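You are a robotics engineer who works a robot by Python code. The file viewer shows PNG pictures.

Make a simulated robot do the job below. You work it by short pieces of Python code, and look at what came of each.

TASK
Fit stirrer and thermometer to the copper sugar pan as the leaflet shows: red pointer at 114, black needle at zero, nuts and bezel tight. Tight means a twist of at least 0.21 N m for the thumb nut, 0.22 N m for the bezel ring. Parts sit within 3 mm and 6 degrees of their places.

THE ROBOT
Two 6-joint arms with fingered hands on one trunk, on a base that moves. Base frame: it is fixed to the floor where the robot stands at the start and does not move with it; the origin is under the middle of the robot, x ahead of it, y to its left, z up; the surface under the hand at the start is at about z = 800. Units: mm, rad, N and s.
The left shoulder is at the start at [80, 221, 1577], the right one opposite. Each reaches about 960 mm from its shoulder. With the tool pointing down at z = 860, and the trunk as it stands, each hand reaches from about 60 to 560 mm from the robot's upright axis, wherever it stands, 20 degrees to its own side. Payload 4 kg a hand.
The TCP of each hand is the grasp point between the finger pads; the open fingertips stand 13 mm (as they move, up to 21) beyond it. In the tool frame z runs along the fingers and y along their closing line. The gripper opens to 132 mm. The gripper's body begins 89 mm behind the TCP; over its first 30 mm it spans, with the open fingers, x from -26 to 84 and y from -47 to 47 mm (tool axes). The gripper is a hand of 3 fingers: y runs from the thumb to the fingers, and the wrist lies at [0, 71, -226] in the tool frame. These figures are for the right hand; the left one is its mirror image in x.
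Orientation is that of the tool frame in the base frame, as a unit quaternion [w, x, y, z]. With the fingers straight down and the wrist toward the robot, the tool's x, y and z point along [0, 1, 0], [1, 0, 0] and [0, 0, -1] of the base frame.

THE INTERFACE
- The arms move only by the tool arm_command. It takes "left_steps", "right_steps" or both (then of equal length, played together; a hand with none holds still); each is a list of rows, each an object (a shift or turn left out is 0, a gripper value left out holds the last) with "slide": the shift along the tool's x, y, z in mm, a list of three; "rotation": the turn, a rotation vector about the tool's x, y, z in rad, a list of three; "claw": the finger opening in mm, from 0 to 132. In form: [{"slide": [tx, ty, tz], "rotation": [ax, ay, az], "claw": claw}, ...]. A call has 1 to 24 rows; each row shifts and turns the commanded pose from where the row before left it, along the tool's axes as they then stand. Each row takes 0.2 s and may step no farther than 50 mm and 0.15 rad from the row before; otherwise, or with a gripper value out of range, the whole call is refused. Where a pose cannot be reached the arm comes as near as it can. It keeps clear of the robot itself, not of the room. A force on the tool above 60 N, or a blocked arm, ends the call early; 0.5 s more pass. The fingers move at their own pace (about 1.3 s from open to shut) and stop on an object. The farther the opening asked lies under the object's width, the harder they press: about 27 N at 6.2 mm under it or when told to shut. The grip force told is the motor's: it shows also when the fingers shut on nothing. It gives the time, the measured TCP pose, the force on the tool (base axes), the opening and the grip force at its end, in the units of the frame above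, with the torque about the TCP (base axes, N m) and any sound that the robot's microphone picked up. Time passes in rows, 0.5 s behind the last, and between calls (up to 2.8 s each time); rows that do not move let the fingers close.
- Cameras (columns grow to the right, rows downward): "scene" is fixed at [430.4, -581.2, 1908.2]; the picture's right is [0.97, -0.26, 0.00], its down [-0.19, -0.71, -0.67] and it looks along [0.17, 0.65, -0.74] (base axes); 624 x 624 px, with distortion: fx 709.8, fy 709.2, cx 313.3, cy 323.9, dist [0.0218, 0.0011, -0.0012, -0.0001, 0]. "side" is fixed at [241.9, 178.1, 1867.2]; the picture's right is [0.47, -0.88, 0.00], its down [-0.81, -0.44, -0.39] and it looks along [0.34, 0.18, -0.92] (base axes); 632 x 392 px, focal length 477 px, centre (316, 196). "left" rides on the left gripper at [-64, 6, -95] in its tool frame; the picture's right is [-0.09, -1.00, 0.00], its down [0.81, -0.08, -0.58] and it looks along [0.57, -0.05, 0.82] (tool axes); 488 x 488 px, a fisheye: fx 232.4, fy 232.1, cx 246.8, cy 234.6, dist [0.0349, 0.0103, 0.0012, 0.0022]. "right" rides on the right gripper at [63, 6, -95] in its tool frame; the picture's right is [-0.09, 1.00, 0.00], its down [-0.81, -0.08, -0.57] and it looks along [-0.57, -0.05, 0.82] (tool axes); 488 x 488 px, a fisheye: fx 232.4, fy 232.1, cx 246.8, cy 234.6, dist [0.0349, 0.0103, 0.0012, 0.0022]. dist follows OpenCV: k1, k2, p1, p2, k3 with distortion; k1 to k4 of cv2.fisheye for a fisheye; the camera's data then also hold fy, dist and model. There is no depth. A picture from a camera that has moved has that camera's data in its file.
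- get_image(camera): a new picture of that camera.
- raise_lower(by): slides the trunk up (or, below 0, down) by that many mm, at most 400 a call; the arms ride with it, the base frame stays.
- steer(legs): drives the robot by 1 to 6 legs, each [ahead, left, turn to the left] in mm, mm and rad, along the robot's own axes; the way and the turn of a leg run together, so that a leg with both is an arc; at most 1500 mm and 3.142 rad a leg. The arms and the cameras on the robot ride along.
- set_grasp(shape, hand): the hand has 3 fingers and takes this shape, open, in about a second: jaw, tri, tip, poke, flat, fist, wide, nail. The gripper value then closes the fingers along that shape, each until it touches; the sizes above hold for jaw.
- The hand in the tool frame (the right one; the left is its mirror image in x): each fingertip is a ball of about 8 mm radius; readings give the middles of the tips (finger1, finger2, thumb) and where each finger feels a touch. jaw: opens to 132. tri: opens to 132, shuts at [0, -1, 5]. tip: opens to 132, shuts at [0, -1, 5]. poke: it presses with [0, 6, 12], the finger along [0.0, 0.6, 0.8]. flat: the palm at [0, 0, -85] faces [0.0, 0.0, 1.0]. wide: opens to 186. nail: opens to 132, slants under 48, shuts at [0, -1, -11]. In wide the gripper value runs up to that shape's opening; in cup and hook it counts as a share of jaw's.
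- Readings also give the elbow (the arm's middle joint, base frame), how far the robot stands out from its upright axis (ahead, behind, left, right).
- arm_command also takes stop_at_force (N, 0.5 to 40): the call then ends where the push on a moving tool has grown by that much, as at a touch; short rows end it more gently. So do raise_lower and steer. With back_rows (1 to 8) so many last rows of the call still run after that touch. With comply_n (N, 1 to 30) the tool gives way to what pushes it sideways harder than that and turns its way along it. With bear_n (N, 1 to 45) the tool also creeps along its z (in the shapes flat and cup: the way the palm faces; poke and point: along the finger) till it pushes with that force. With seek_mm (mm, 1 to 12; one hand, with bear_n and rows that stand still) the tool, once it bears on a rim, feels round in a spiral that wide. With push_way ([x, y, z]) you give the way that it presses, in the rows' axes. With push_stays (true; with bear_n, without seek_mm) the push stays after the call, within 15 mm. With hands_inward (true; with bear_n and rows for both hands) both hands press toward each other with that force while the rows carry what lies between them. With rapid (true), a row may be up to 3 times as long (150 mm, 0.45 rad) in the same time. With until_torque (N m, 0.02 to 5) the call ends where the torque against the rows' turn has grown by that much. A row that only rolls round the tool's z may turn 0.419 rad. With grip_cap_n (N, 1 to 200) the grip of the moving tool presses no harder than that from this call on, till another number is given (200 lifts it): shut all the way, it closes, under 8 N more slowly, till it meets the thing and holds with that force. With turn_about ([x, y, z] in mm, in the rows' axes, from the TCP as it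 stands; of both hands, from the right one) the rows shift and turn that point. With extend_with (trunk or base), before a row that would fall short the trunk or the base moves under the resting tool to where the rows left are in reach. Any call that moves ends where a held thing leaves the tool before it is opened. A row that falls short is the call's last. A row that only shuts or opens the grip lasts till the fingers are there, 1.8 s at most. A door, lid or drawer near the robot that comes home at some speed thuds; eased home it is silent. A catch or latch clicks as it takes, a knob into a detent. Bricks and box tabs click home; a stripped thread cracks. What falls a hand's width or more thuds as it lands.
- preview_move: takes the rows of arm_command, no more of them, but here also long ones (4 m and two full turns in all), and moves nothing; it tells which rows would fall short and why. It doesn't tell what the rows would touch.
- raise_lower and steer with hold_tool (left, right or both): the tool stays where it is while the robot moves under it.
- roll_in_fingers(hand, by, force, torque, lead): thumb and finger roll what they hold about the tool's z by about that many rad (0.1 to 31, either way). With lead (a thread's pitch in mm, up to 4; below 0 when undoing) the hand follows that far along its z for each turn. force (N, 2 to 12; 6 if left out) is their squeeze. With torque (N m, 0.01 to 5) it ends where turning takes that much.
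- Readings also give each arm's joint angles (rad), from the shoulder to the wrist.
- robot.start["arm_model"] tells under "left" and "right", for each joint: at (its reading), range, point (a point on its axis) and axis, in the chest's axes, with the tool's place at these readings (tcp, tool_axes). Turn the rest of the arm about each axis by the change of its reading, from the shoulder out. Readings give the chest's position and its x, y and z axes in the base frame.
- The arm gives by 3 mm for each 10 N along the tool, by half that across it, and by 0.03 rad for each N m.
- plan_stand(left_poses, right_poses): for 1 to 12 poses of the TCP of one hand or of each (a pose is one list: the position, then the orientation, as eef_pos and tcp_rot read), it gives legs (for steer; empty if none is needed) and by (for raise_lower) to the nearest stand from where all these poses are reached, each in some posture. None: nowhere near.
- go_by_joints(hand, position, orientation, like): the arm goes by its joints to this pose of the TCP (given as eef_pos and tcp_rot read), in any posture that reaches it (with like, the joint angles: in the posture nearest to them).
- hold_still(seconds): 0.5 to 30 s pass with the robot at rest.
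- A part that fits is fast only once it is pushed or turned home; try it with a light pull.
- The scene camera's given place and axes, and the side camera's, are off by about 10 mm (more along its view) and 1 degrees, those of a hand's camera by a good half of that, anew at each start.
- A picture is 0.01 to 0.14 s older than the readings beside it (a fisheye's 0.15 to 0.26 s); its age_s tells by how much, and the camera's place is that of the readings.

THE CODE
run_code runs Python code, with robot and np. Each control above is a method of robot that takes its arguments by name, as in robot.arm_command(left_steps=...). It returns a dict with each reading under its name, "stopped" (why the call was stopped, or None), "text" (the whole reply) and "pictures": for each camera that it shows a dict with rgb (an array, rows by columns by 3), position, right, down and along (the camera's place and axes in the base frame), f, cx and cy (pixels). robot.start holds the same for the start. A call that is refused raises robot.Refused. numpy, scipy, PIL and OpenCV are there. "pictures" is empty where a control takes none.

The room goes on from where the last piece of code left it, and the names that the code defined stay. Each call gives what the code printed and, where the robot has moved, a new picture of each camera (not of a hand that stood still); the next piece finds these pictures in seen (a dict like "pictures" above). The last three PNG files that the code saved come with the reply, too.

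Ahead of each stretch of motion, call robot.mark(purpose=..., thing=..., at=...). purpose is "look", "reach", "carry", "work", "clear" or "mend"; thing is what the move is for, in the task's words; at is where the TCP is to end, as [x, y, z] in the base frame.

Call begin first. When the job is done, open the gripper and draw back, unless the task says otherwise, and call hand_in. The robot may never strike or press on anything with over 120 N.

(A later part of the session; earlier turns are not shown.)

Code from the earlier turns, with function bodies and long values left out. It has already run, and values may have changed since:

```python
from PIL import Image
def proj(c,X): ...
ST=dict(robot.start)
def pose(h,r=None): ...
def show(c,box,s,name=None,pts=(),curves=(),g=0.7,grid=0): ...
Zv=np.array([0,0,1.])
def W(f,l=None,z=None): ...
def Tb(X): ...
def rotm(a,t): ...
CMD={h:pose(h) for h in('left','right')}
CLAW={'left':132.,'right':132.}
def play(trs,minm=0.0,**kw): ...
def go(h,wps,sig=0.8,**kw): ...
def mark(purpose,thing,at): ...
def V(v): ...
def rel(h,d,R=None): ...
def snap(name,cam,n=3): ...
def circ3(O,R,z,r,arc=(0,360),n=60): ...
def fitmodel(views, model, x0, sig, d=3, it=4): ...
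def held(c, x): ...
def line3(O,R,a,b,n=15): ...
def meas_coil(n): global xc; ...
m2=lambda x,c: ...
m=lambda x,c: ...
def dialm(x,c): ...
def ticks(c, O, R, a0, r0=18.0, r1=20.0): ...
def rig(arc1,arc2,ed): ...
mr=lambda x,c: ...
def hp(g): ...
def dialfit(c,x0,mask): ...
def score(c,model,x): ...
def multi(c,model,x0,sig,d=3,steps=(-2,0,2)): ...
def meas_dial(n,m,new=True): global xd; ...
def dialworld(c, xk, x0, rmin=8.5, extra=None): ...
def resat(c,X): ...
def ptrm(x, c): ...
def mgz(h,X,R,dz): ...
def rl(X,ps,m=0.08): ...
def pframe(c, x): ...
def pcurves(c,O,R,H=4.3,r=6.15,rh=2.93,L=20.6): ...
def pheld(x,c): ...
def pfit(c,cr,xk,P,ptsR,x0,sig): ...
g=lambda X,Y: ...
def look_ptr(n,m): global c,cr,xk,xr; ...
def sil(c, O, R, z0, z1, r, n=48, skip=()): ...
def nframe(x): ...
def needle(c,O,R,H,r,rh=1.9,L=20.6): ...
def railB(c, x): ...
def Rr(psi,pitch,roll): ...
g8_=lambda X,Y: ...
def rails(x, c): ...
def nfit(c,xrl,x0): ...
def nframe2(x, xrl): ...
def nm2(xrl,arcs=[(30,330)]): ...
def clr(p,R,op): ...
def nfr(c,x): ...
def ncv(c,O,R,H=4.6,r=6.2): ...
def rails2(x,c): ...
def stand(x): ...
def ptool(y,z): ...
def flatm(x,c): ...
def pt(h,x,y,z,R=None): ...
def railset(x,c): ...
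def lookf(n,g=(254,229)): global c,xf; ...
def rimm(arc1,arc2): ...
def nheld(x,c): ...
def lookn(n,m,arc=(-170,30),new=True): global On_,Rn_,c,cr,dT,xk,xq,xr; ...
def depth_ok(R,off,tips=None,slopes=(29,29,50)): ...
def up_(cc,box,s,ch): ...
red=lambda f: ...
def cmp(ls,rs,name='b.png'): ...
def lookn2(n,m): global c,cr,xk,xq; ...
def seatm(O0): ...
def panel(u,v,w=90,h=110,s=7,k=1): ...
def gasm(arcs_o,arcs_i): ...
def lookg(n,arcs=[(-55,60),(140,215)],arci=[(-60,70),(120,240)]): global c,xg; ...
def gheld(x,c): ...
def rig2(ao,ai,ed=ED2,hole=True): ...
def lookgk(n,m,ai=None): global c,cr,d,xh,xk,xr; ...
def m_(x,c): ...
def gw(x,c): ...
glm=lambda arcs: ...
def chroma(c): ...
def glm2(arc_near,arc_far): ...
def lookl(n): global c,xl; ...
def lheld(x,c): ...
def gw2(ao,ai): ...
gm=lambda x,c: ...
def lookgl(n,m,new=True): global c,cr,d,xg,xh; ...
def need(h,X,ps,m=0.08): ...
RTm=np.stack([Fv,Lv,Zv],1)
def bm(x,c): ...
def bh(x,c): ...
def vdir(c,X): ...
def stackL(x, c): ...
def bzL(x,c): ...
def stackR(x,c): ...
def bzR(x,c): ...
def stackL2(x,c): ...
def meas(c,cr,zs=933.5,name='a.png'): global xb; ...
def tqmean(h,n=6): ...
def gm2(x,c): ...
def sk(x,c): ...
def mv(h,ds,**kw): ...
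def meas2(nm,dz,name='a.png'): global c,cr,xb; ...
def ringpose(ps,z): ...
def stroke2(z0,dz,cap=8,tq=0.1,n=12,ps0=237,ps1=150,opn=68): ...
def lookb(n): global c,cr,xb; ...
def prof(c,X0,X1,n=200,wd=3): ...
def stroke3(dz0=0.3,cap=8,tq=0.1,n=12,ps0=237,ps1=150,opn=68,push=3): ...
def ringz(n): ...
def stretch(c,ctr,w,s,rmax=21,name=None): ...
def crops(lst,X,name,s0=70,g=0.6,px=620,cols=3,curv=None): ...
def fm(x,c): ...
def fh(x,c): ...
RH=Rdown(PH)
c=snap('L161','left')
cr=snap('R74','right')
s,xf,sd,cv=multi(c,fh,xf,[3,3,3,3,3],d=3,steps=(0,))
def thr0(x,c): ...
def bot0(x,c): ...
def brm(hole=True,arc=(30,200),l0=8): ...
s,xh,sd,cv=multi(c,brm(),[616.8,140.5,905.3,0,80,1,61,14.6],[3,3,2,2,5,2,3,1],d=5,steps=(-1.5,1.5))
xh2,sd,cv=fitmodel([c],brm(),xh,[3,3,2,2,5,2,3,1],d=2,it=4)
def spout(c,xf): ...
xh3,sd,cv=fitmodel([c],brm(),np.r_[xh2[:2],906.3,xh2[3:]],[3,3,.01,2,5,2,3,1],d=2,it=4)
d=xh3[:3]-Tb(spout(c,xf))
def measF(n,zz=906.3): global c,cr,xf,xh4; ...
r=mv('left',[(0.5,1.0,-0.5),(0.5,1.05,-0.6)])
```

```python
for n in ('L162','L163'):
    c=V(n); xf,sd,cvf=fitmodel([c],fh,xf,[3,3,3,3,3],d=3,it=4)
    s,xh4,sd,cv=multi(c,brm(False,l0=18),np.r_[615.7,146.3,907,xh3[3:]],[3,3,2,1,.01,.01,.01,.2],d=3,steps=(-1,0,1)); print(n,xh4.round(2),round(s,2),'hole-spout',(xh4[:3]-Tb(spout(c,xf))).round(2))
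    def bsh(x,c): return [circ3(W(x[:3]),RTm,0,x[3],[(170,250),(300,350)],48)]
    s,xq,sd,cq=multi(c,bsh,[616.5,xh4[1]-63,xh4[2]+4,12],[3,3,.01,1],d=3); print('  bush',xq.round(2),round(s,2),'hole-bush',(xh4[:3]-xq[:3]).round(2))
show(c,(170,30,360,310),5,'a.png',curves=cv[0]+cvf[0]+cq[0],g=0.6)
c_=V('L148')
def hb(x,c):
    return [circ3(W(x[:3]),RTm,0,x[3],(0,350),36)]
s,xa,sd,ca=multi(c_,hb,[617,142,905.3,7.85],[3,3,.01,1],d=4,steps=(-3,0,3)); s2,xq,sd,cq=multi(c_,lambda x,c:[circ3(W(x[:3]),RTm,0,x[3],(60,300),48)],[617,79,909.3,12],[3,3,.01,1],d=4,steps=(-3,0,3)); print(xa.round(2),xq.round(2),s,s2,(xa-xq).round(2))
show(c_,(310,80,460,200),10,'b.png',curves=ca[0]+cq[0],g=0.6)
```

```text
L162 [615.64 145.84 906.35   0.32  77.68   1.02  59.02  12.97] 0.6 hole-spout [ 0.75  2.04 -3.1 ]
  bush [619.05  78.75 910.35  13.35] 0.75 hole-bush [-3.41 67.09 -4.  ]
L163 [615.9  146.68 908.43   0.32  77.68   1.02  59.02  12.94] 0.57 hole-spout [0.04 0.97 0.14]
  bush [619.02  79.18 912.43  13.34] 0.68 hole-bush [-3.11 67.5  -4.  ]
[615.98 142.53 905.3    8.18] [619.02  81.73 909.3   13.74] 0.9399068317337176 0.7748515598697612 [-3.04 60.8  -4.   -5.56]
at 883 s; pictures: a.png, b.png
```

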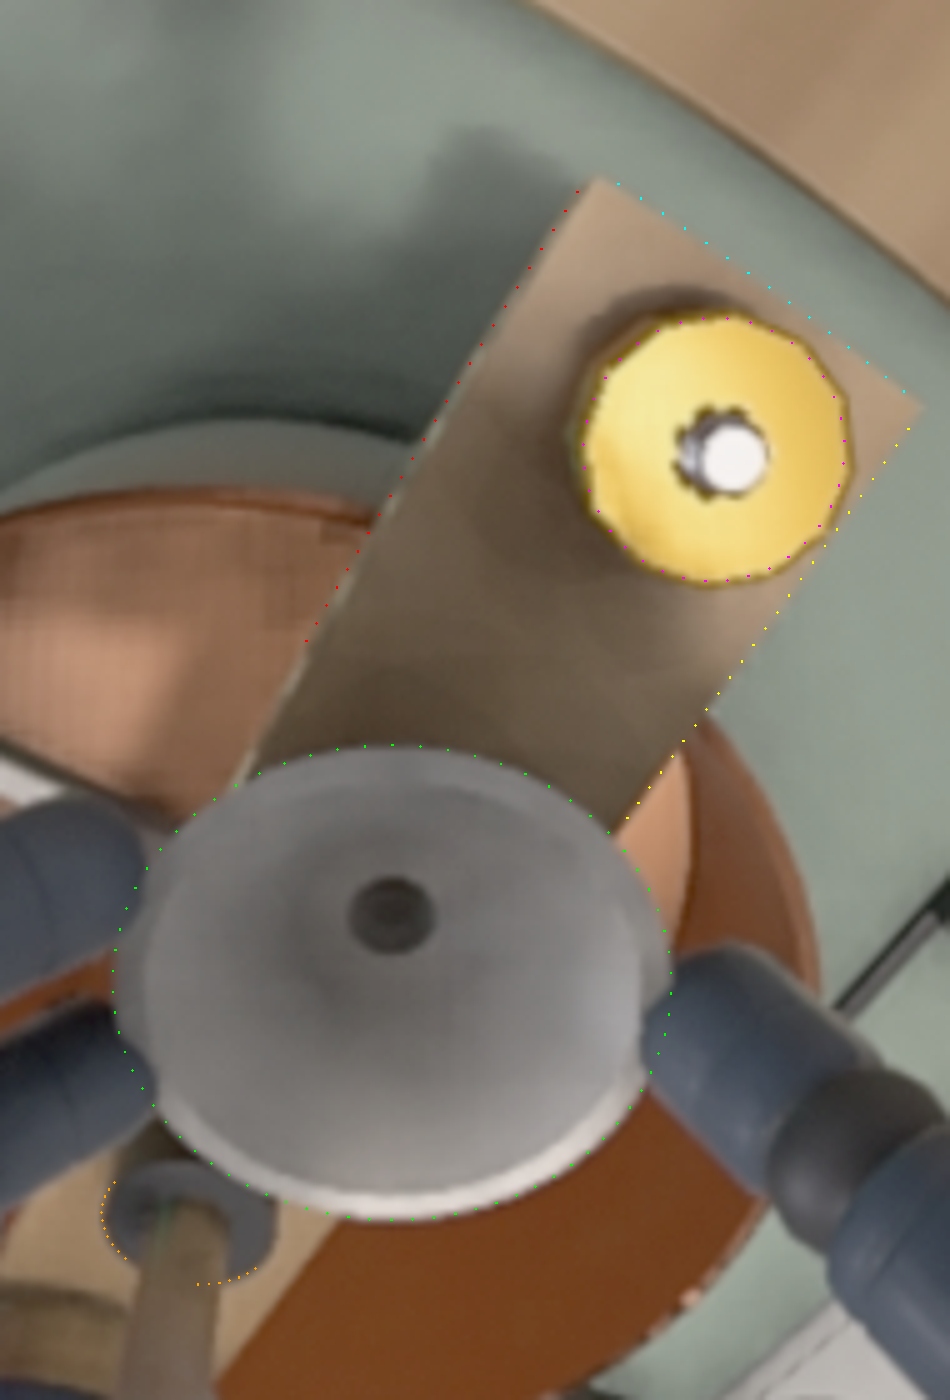

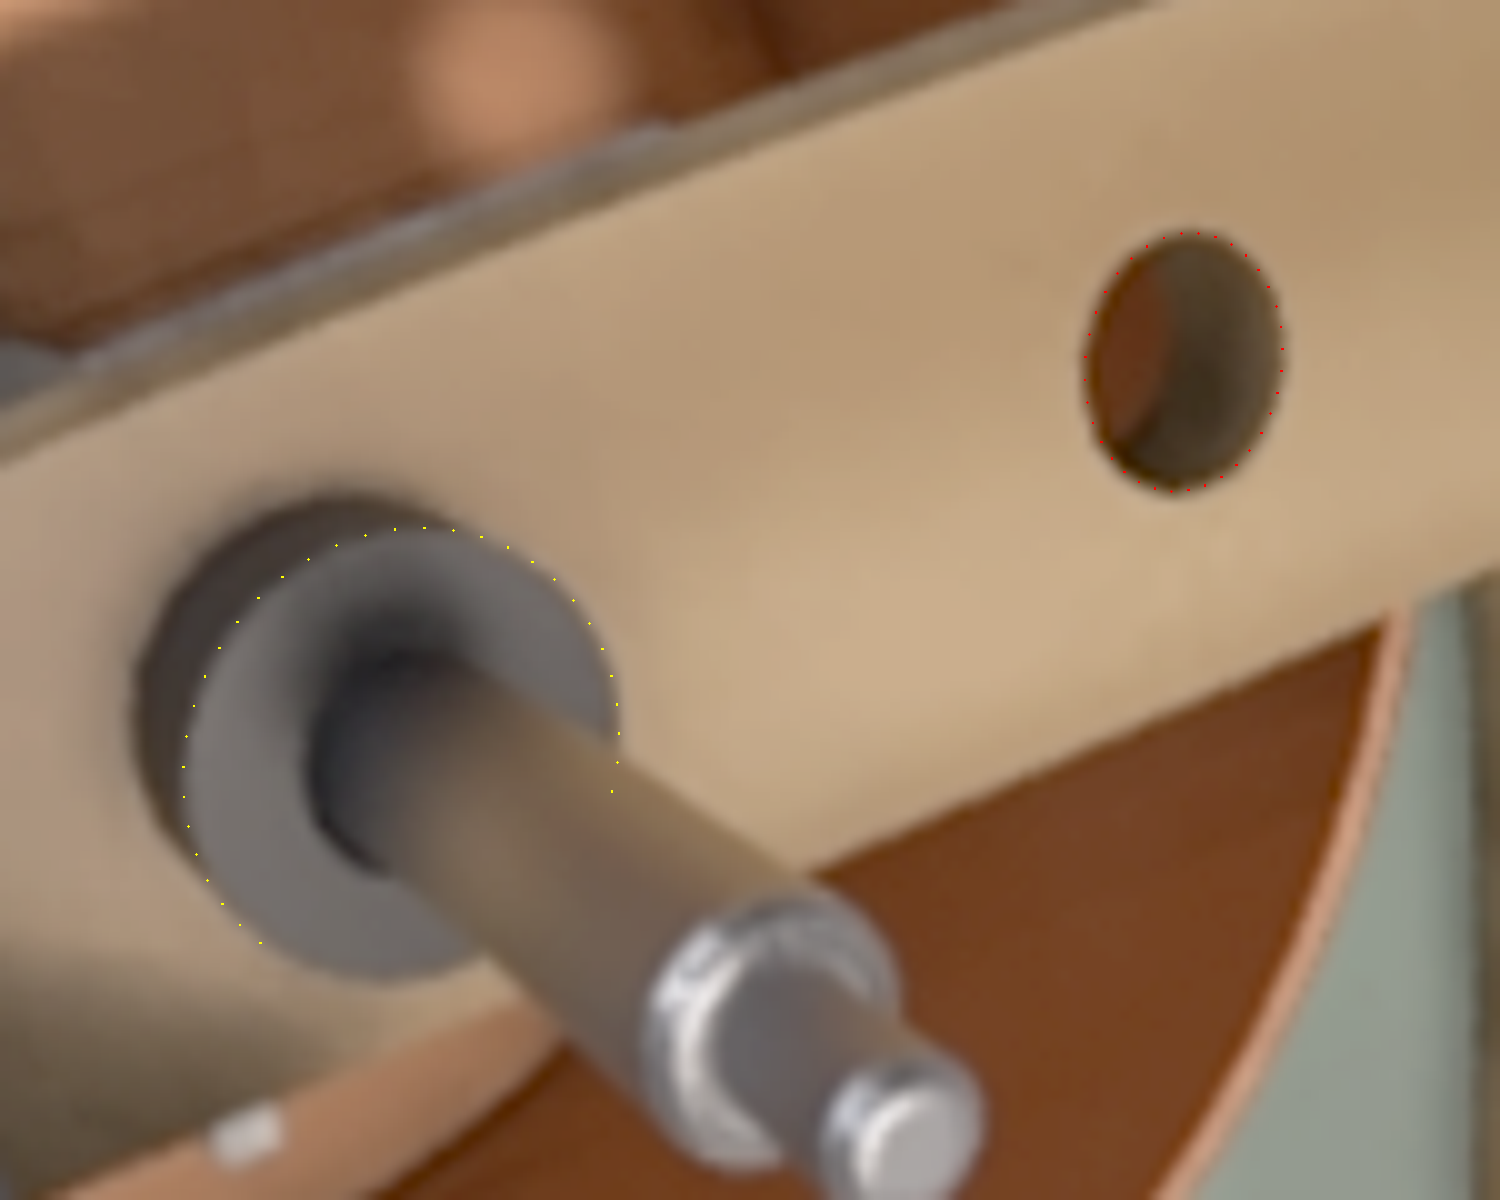

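```python
def full(x,c):  # hole f,l,z,yaw, hole r, bush df, dl, h, r
    O=W(x[:3]); B=RTm@rotm(Zv,np.radians(x[3])); Ob_=O+B@np.array([x[5],x[6],0])
    return [circ3(O,B,0,x[4],(0,350),36),circ3(Ob_,B,x[7],x[8],(75,345),48),circ3(Ob_,B,0,x[8],(165,265),48),line3(O,B,(22,-50,0),(22,40,0),30),line3(O,B,(-22,-60,0),(-22,40,0),30)]
outs=[]
for n in ('L143','L144','L147','L148'):
    c_=V(n); s,x,sd,cv=multi(c_,full,[616,142.3,905.3,0.5,8.1,0,-62.5,7,13.6],[3,3,1.5,1,.5,1,2,3,1],d=4,steps=(-1.5,1.5)); print(n,x.round(2),round(s,2)); outs.append(x)
show(c_,(310,80,460,200),10,'b.png',curves=cv[0],g=0.6)
xm=np.mean(outs[1:],0)
def brm2(x,c):
    O=W(x[:3]); B=RTm@rotm(Zv,np.radians(x[3])); Ob_=O+B@np.array([xm[5],xm[6],0])
    return [line3(O,B,(-22,18,0),(-22,74,0),25),line3(O,B,(22,18,0),(22,74,0),25),line3(O,B,(-19,x[4],0),(19,x[4],0),15),circ3(O+B@np.array([x[5],x[6],0]),B,14.7,x[7],(0,350),36),
            circ3(Ob_,B,xm[7],xm[8],[(110,250),(300,380)],72),line3(O,B,(22,-75,0),(22,-55,0),10)]
for n in ('L162','L163'):
    c=V(n); xf,sd,cvf=fitmodel([c],fh,xf,[3,3,3,3,3],d=3,it=4)
    s,xh5,sd,cv=multi(c,brm2,np.r_[615.7,146,907.5,0.4,77.9,1,59.25,13],[3,3,2,1,.4,.3,.4,.2],d=3,steps=(-1,0,1)); print(n,xh5.round(2),round(s,2),'hole-spout',(xh5[:3]-Tb(spout(c,xf))).round(2))
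show(c,(170,30,360,310),5,'a.png',curves=cv[0]+cvf[0],g=0.6)
```

```text
L143 [615.85 141.68 904.59   0.6    8.02  -0.26 -61.71   9.31  12.96] 0.87
L144 [616.18 141.44 904.75   0.66   8.06  -0.31 -61.76   9.43  13.  ] 0.84
L147 [616.19 142.17 905.33   0.73   8.08  -0.24 -61.86   9.59  12.98] 0.86
L148 [615.59 141.64 906.51   0.57   8.11  -0.26 -61.89   9.48  12.99] 0.84
L162 [616.33 145.64 906.09   1.16  77.75   1.4   59.37  12.92] 0.58 hole-spout [ 1.48  1.85 -3.36]
L163 [616.51 146.35 908.24   1.14  77.9    1.45  59.47  12.93] 0.64 hole-spout [ 0.64  0.62 -0.05]
at 883 s; pictures: b.png, a.png
```

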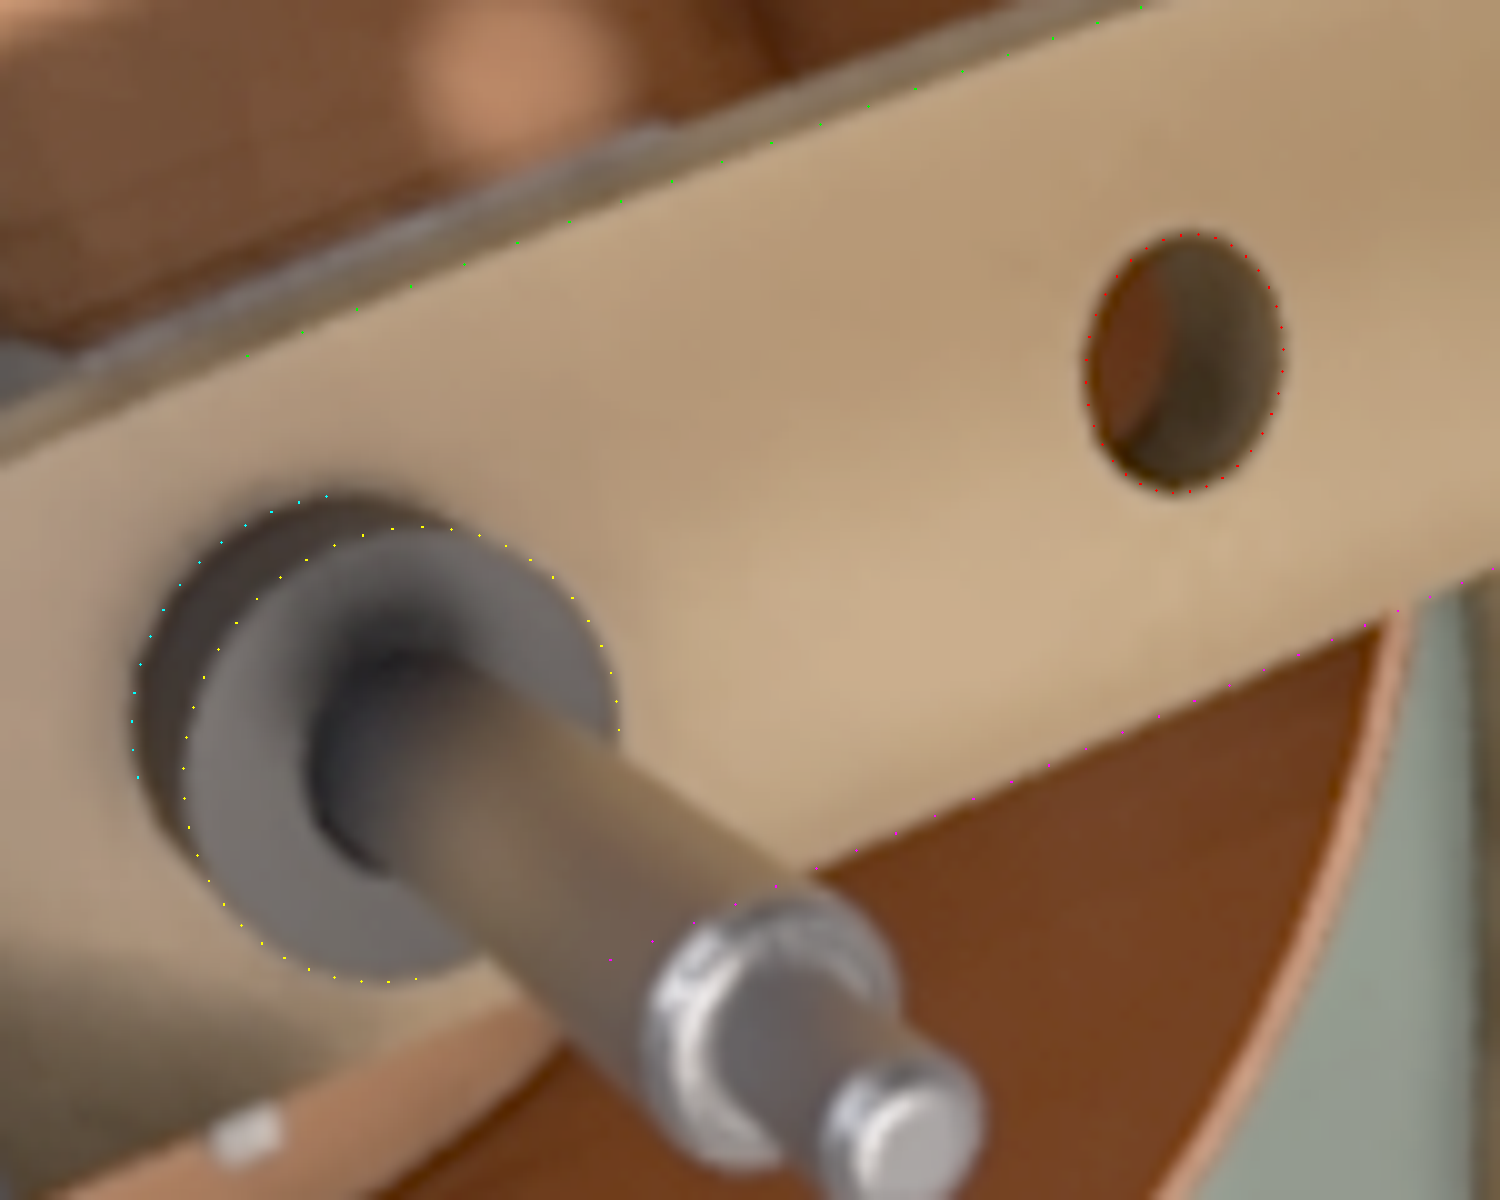

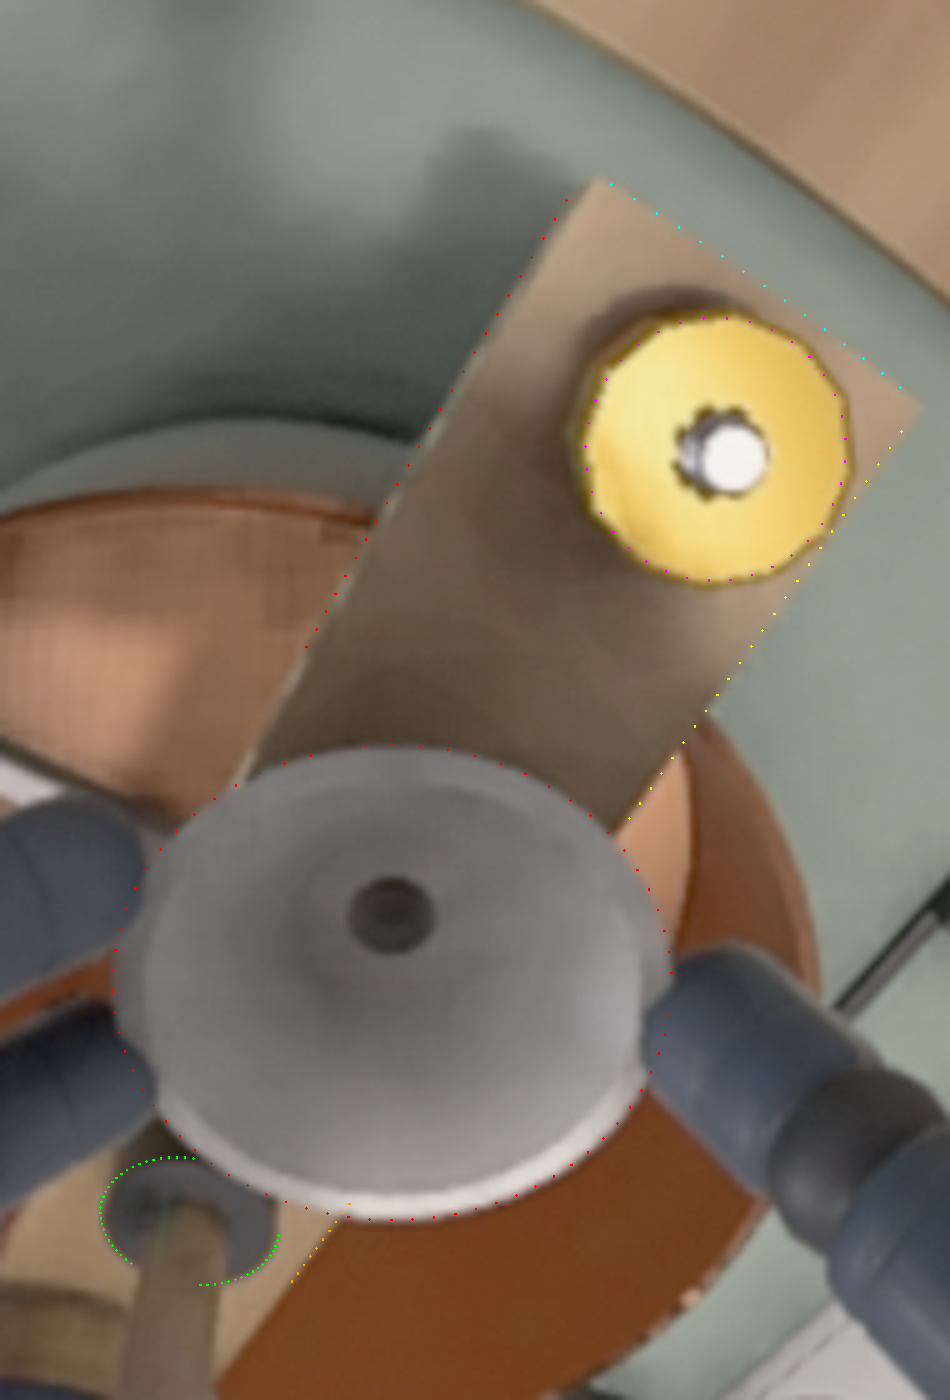

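```python
p_before=CMD['left'][0].copy()
r=mv('left',[(0.4,0.65,0)]+[(0,0,-1.2)]*12,stop_at_force=1.5); print(r.get('left_touch'))
if r['stopped']: CMD['left']=(np.r_[(p_before+W((0.4,0.65,0)))[:2],pose('left')[0][2]+0.8],RH)
def measF2(n):
    global c,cr,xf,xh5
    c=snap('L%d'%n,'left'); cr=snap('R_%d'%n,'right'); xf,sd,cvf=fitmodel([c],fh,xf,[3,3,3,3,3],d=3,it=4); print('funnel',xf.round(2))
    s,xh5,sd,cv=multi(c,brm2,np.r_[xh5[:3],0.6,77.9,1.2,59.3,13],[3,3,2,1,.4,.3,.4,.2],d=3,steps=(-1,0,1)); print(xh5.round(2),round(s,2),'hole-spout',(xh5[:3]-Tb(spout(c,xf))).round(2),'hole-rim',(xh5[:3]-Tb(held(c,xf)[0])).round(2))
    i1=show(c,(170,30,370,320),3.6,curves=cv[0]+cvf[0],g=0.6)
    u,v=proj(cr,W((617,140,920))[None])[0]; i2=show(cr,(u-30,v-30,u+30,v+30),17,g=0.6)
    im=Image.new('RGB',(1780,1044)); im.paste(i1,(0,0)); im.paste(i2,(760,0)); im.save('a.png')
measF2(164)
```

```text
STOPPED: stopped in row 6 (left hand): the force on the tool changed by as much as was asked; the commanded pose now lies on the row's line, as far along as the tool got
left T [615.3 145.3 941.2] psi -155.2 tilt 0.2 d_cmd [0. 0. 0.] 0.0 deg F [0.5 0.7 0.4] Tq [-0.03  0.03  0.02] gap 45.6 grip 3.4
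[[-7.6, 24.3, 1.1], [8.5, 24.3, 2.1], [0.7, -24.0, 1.3]]
funnel [ 0.87  1.27  1.7   1.27 -0.83]
[615.97 144.86 907.07   1.09  77.9    1.43  59.43  12.92] 0.58 hole-spout [ 0.44 -1.88  2.26] hole-rim [  0.94  -1.08 -33.23]
at 884 s; pictures: scene, side, a.png
```

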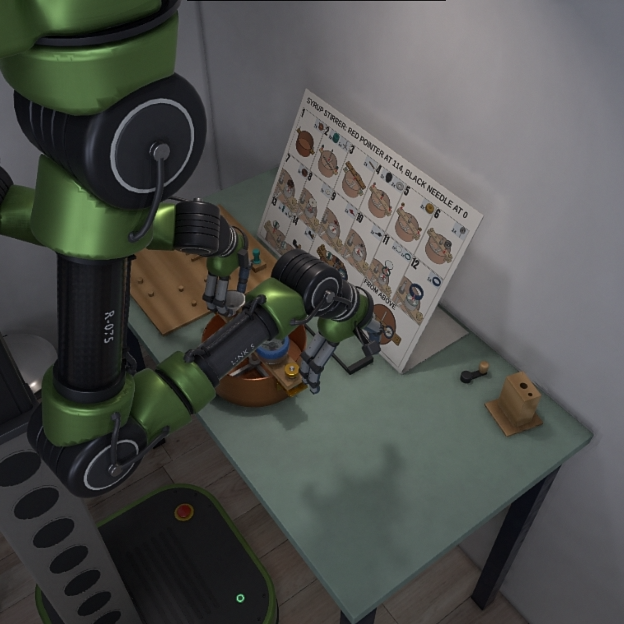

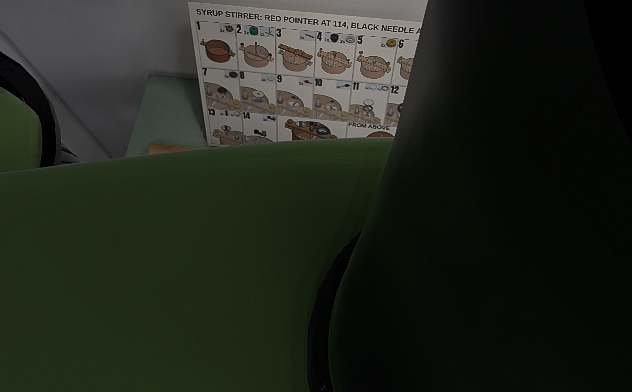

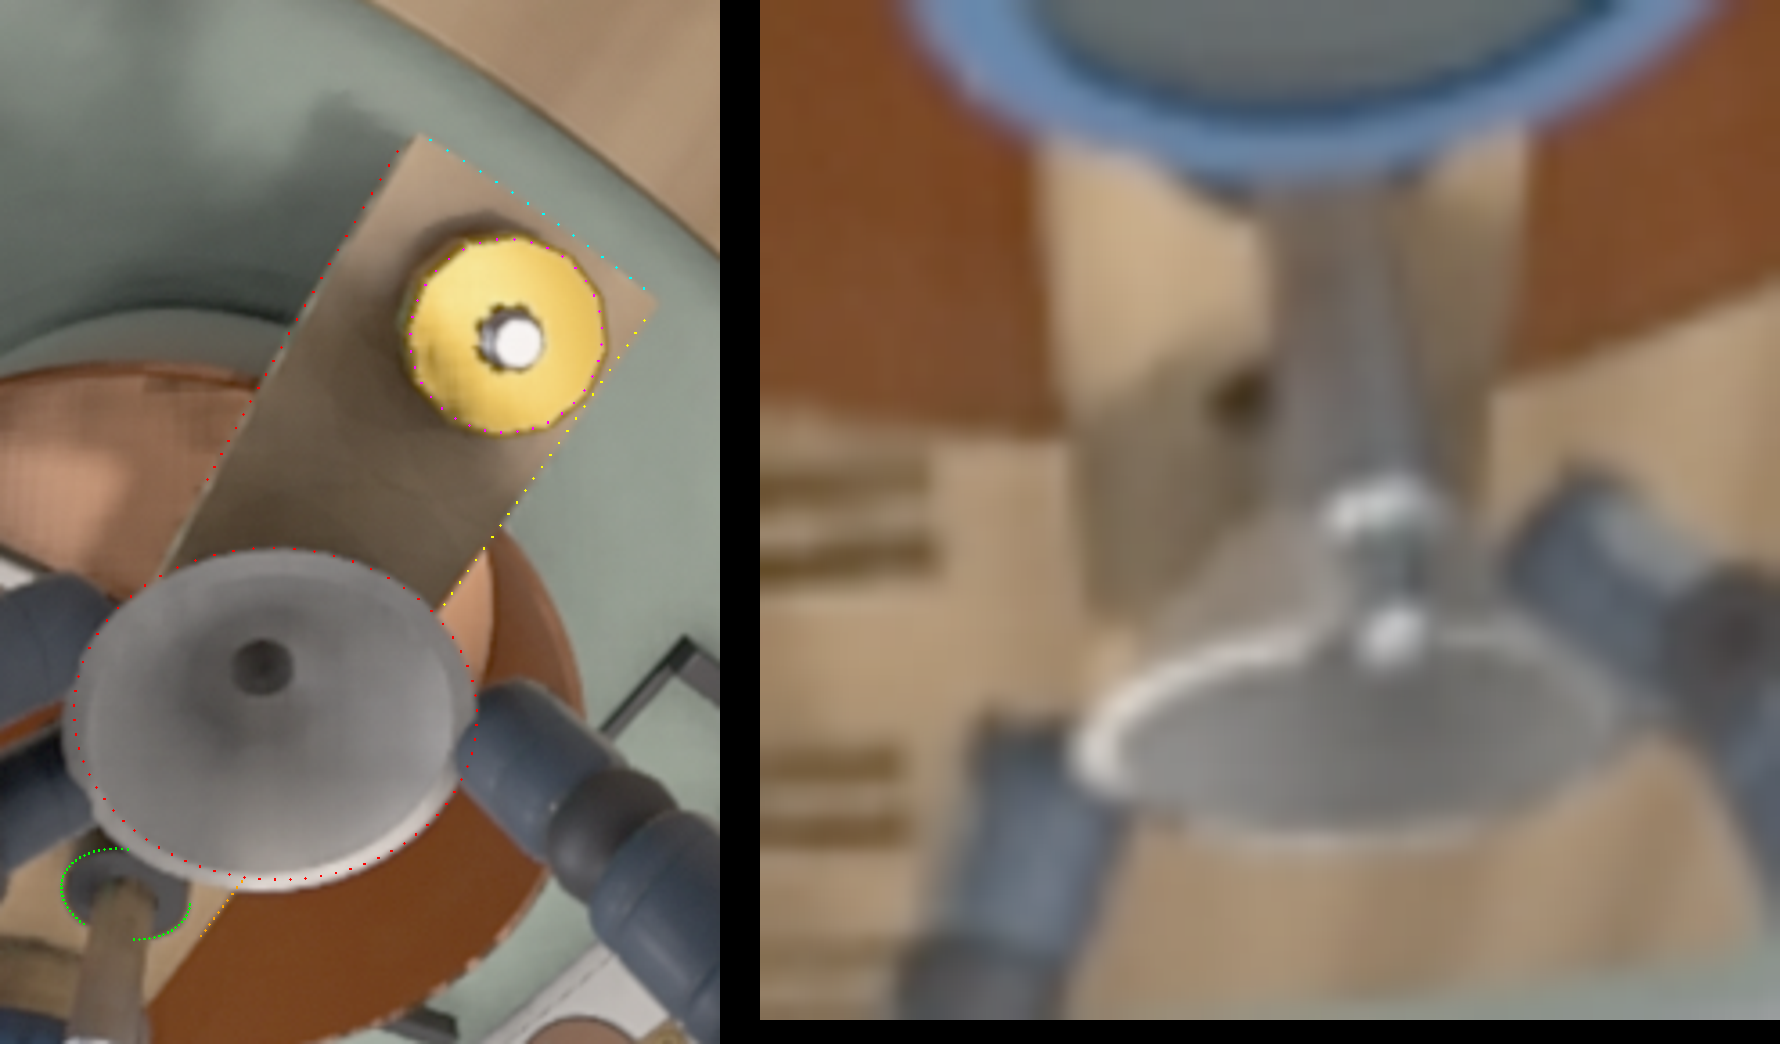

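```python
def fh2(x,c):
    O,R=held(c,x); return [circ3(O,R,0,27.1,[(-65,45),(135,230)],72),circ3(O,R,0,27.1,(75,105),72),circ3(O,R,19.3,4.9,(0,340),24)]
for n in ('L163','L164'):
    c=V(n); best=None
    for z0 in (2.5,0,-2):
        for tx in (-5,0,5):
            r_=multi(c,fh2,[0,1,z0,tx,1],[3,3,3,6,6],d=4,steps=(-1,1))
            if best is None or r_[0]>best[0]: best=r_
    s,xf,sd,cvf=best; print(n,xf.round(2),sd.round(2),round(s,2),'spout',Tb(spout(c,xf)).round(2))
print('hole',xh5[:3].round(2),'hole-spout',(xh5[:3]-Tb(spout(c,xf))).round(2),'hole-rim',(xh5[:3]-Tb(held(c,xf)[0])).round(2))
i1=show(V('L163'),(170,165,330,295),6,g=0.6); i2=show(c,(170,165,330,295),6,g=0.6,curves=cvf[0])
im=Image.new('RGB',(1920,780)); im.paste(i1,(0,0)); im.paste(i2,(960,0)); im.save('a.png')
ims=[]
for n in ('R73','R_162','R_163','R_164'):
    cr=V(n); u,v=proj(cr,W((617,140,912))[None])[0]; ims.append(show(cr,(u-14,v-12,u+14,v+18),17,g=0.6,curves=[proj(cr,circ3(W((616,143,905.3)),RTm,0,8.1,(0,350),24)[0])]))
im=Image.new('RGB',(1920,510))
for i,a_ in enumerate(ims): im.paste(a_,(i*480,0))
im.save('b.png'); print(ST['left_fingertips'])
```

```text
L163 [-0.14  0.39  2.06  0.4   1.14] [0.13 0.09 0.26 0.34 0.3 ] 0.74 spout [615.52 146.04 908.56]
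L164 [-0.21  1.76 -1.58 -4.16  0.02] [0.14 0.08 0.25 0.3  0.28] 0.77 spout [611.8  145.61 908.18]
hole [615.97 144.86 907.07] hole-spout [ 4.17 -0.75 -1.1 ] hole-rim [  1.84  -1.85 -36.51]
[[-11.8, 30.0, 4.9], [12.2, 29.9, 5.0], [0.3, -31.1, 4.6]]
at 884 s; pictures: a.png, b.png
```

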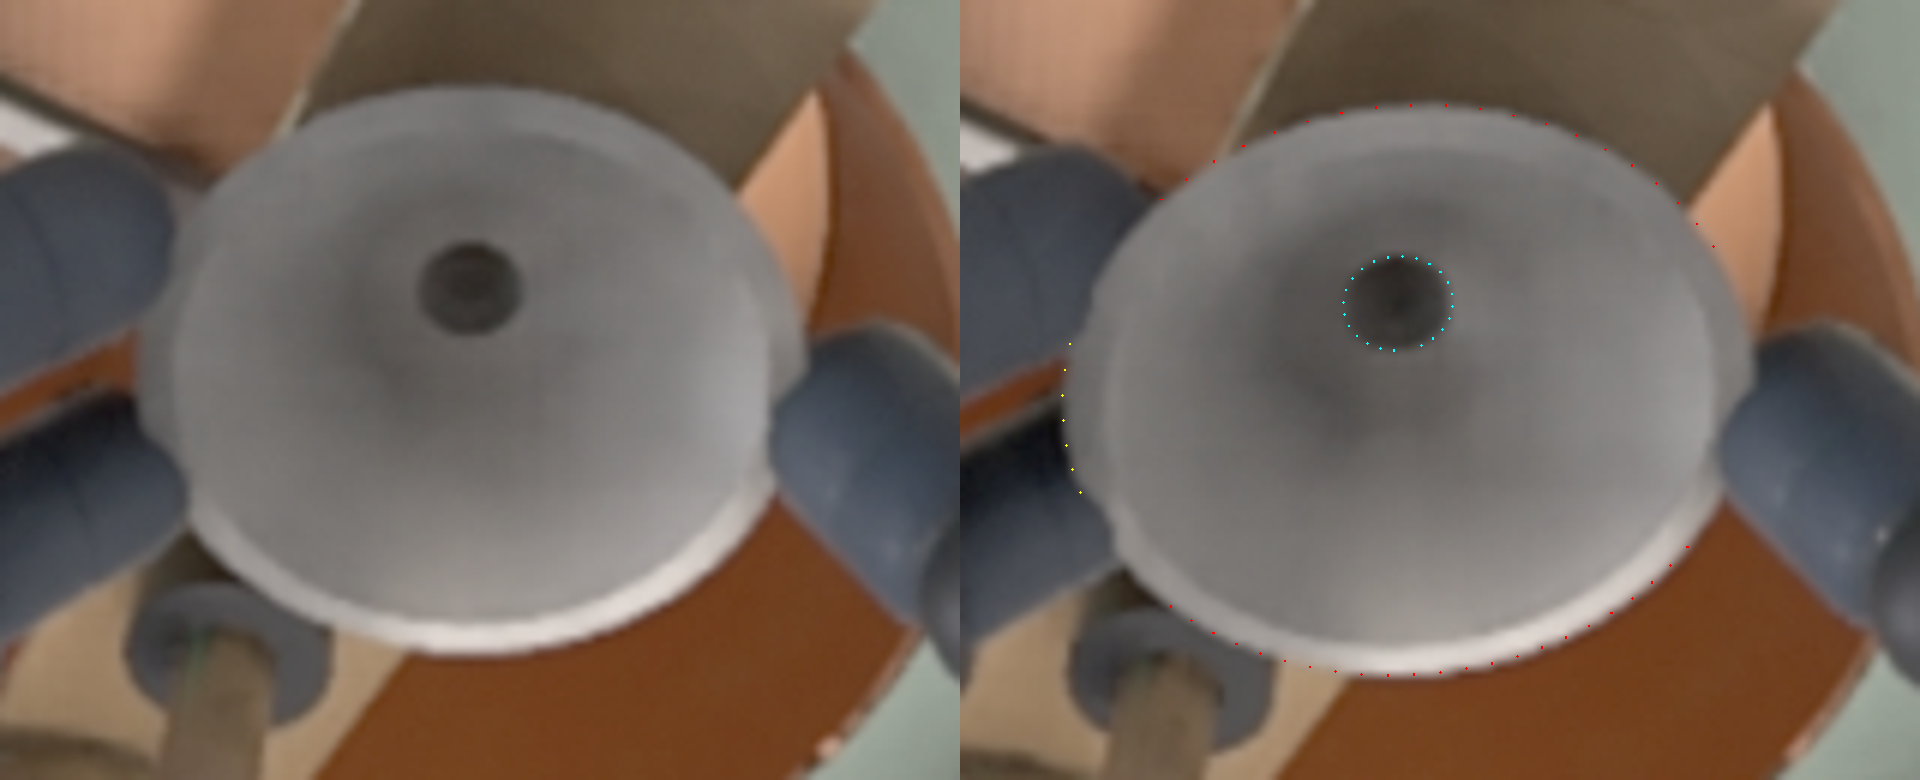

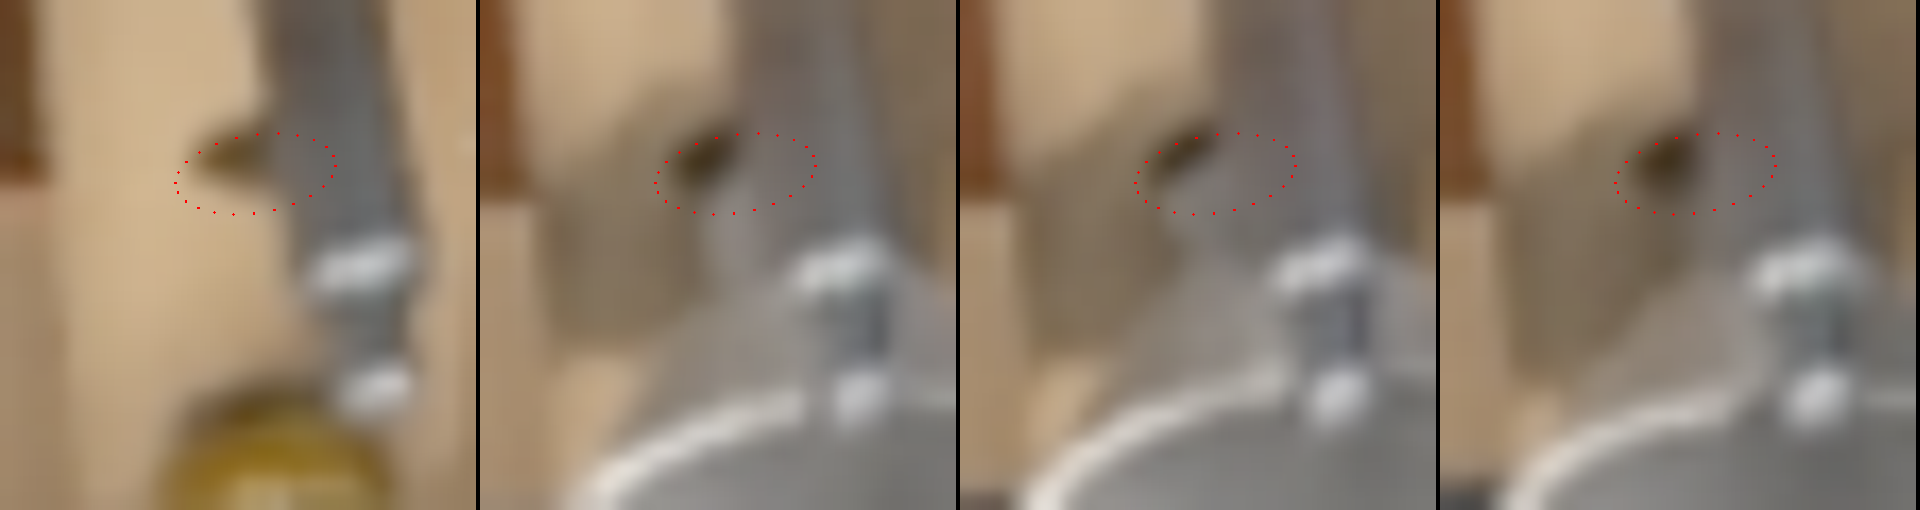

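```python
def measF3(n,show_=True):
    global c,cr,xf,xh5
    c=snap('L%d'%n,'left'); cr=snap('R_%d'%n,'right'); best=None
    for dz in (-2,0,2):
        r_=multi(c,fh2,xf+[0,0,dz,0,0],[3,3,3,6,6],d=4,steps=(-1,1))
        if best is None or r_[0]>best[0]: best=r_
    s,xf,sd,cvf=best; print('funnel',xf.round(2),round(s,2))
    s,xh5,sd,cv=multi(c,brm2,np.r_[xh5[:3],0.6,77.9,1.2,59.3,13],[3,3,2,1,.4,.3,.4,.2],d=3,steps=(-1,0,1)); d=xh5[:3]-Tb(spout(c,xf)); print(xh5.round(2),round(s,2),'hole-spout',d.round(2),'hole-rim',(xh5[:3]-Tb(held(c,xf)[0])).round(2))
    i1=show(c,(170,30,370,320),3.6,curves=cv[0]+cvf[0],g=0.6)
    u,v=proj(cr,W((617,140,920))[None])[0]; i2=show(cr,(u-30,v-30,u+30,v+30),17,g=0.6)
    im=Image.new('RGB',(1780,1044)); im.paste(i1,(0,0)); im.paste(i2,(760,0)); im.save('a.png'); return d
d=measF3(165)
if abs(xf[2]+1.58)<0.6:
    mark('mend','funnel',CMD['left'][0]+W((3.6,-0.7,-8)))
    CLAW['left']=0; p,R=CMD['left']
    r=play({'left':[(p+W((0.3,0,0.6)),R,44.5),(p+W((1.9,-0.35,0.7)),R,44.5),(p+W((3.6,-0.7,0.7)),R,44.5)]}); print(ST['left_fingertips'],r.get('left_touch'))
    d=measF3(166)
```

```text
funnel [-0.23  1.76 -1.61 -4.15 -0.01] 0.75
[615.99 144.82 907.05   1.09  77.94   1.43  59.45  12.93] 0.59 hole-spout [ 4.19 -0.82 -1.16] hole-rim [  1.86  -1.9  -36.56]
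left T [619.4 143.8 942.9] psi -155.2 tilt 0.2 d_cmd [-0.1 -2.8  0.2] 0.3 deg F [-0.9  0.2  0.1] Tq [-0.01 -0.02  0.02] gap 44.5 grip 2.9
[[-11.8, 30.0, 4.9], [11.9, 28.0, 5.6], [0.3, -31.1, 4.6]] [[-7.3, 25.4, 1.5], [8.4, 24.2, 2.0], [0.4, -23.7, 1.1]]
funnel [-0.21  1.35 -1.82 -4.86  1.31] 0.78
[616.   145.16 906.65   1.02  78.07   1.27  59.63  13.01] 0.59 hole-spout [ 0.28  0.99 -2.5 ] hole-rim [ -2.1   -1.02 -37.86]
at 885 s; pictures: scene, left, side, a.png
```

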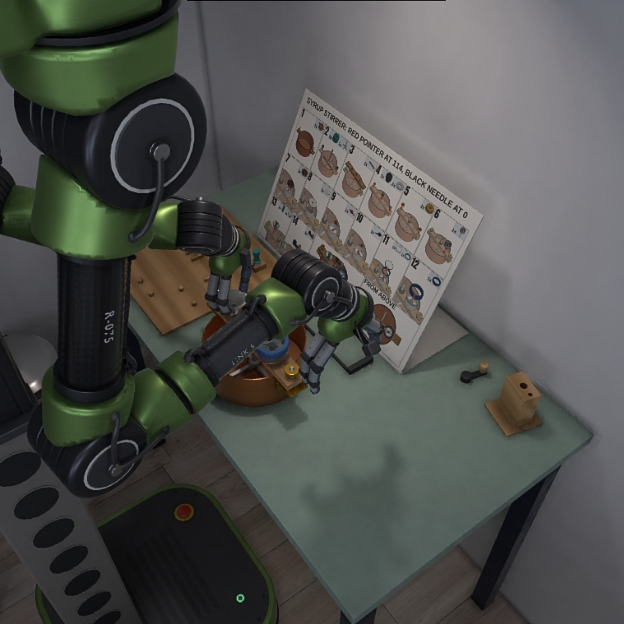

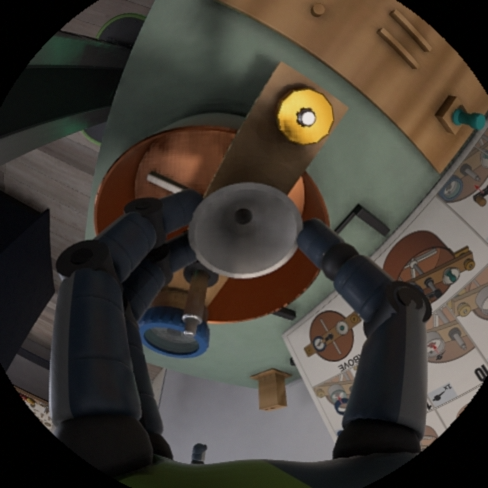

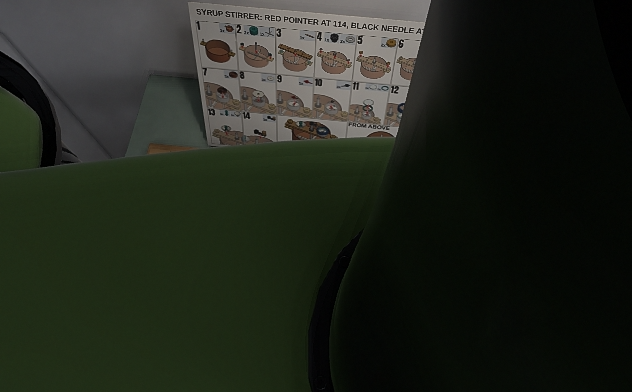

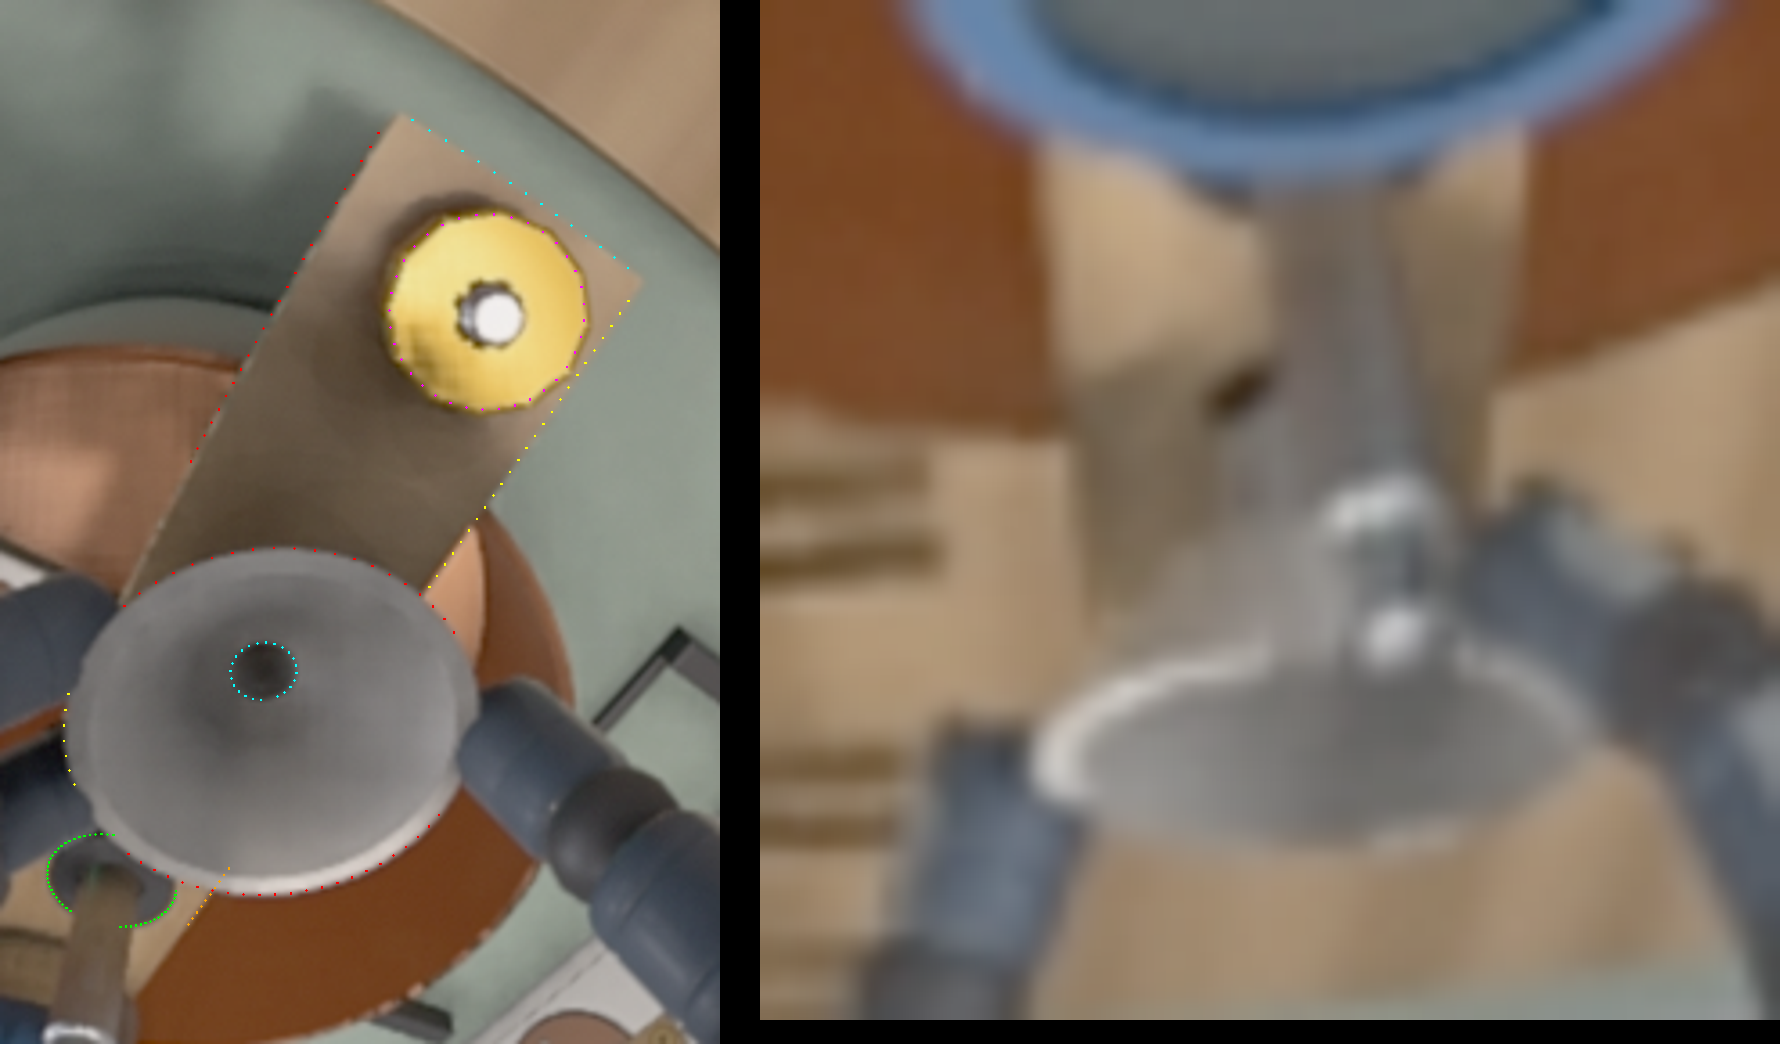

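```python
r=mv('left',[(0.1,0.3,-1.6)]); d=measF3(167)
```

```text
left T [618.3 142.9 942.3] psi -155.2 tilt 0.2 d_cmd [-1.2 -4.   1.2] 0.3 deg F [0.3 0.3 0.7] Tq [-0.03  0.01 -0.01] gap 44.8 grip 2.3
funnel [-0.25  1.11 -1.6  -4.99  1.96] 0.75
[616.   145.01 906.42   0.98  78.03   1.27  59.56  12.97] 0.62 hole-spout [-0.11  0.79 -0.94] hole-rim [ -2.4   -1.61 -36.28]
at 886 s; pictures: scene, side, a.png
```

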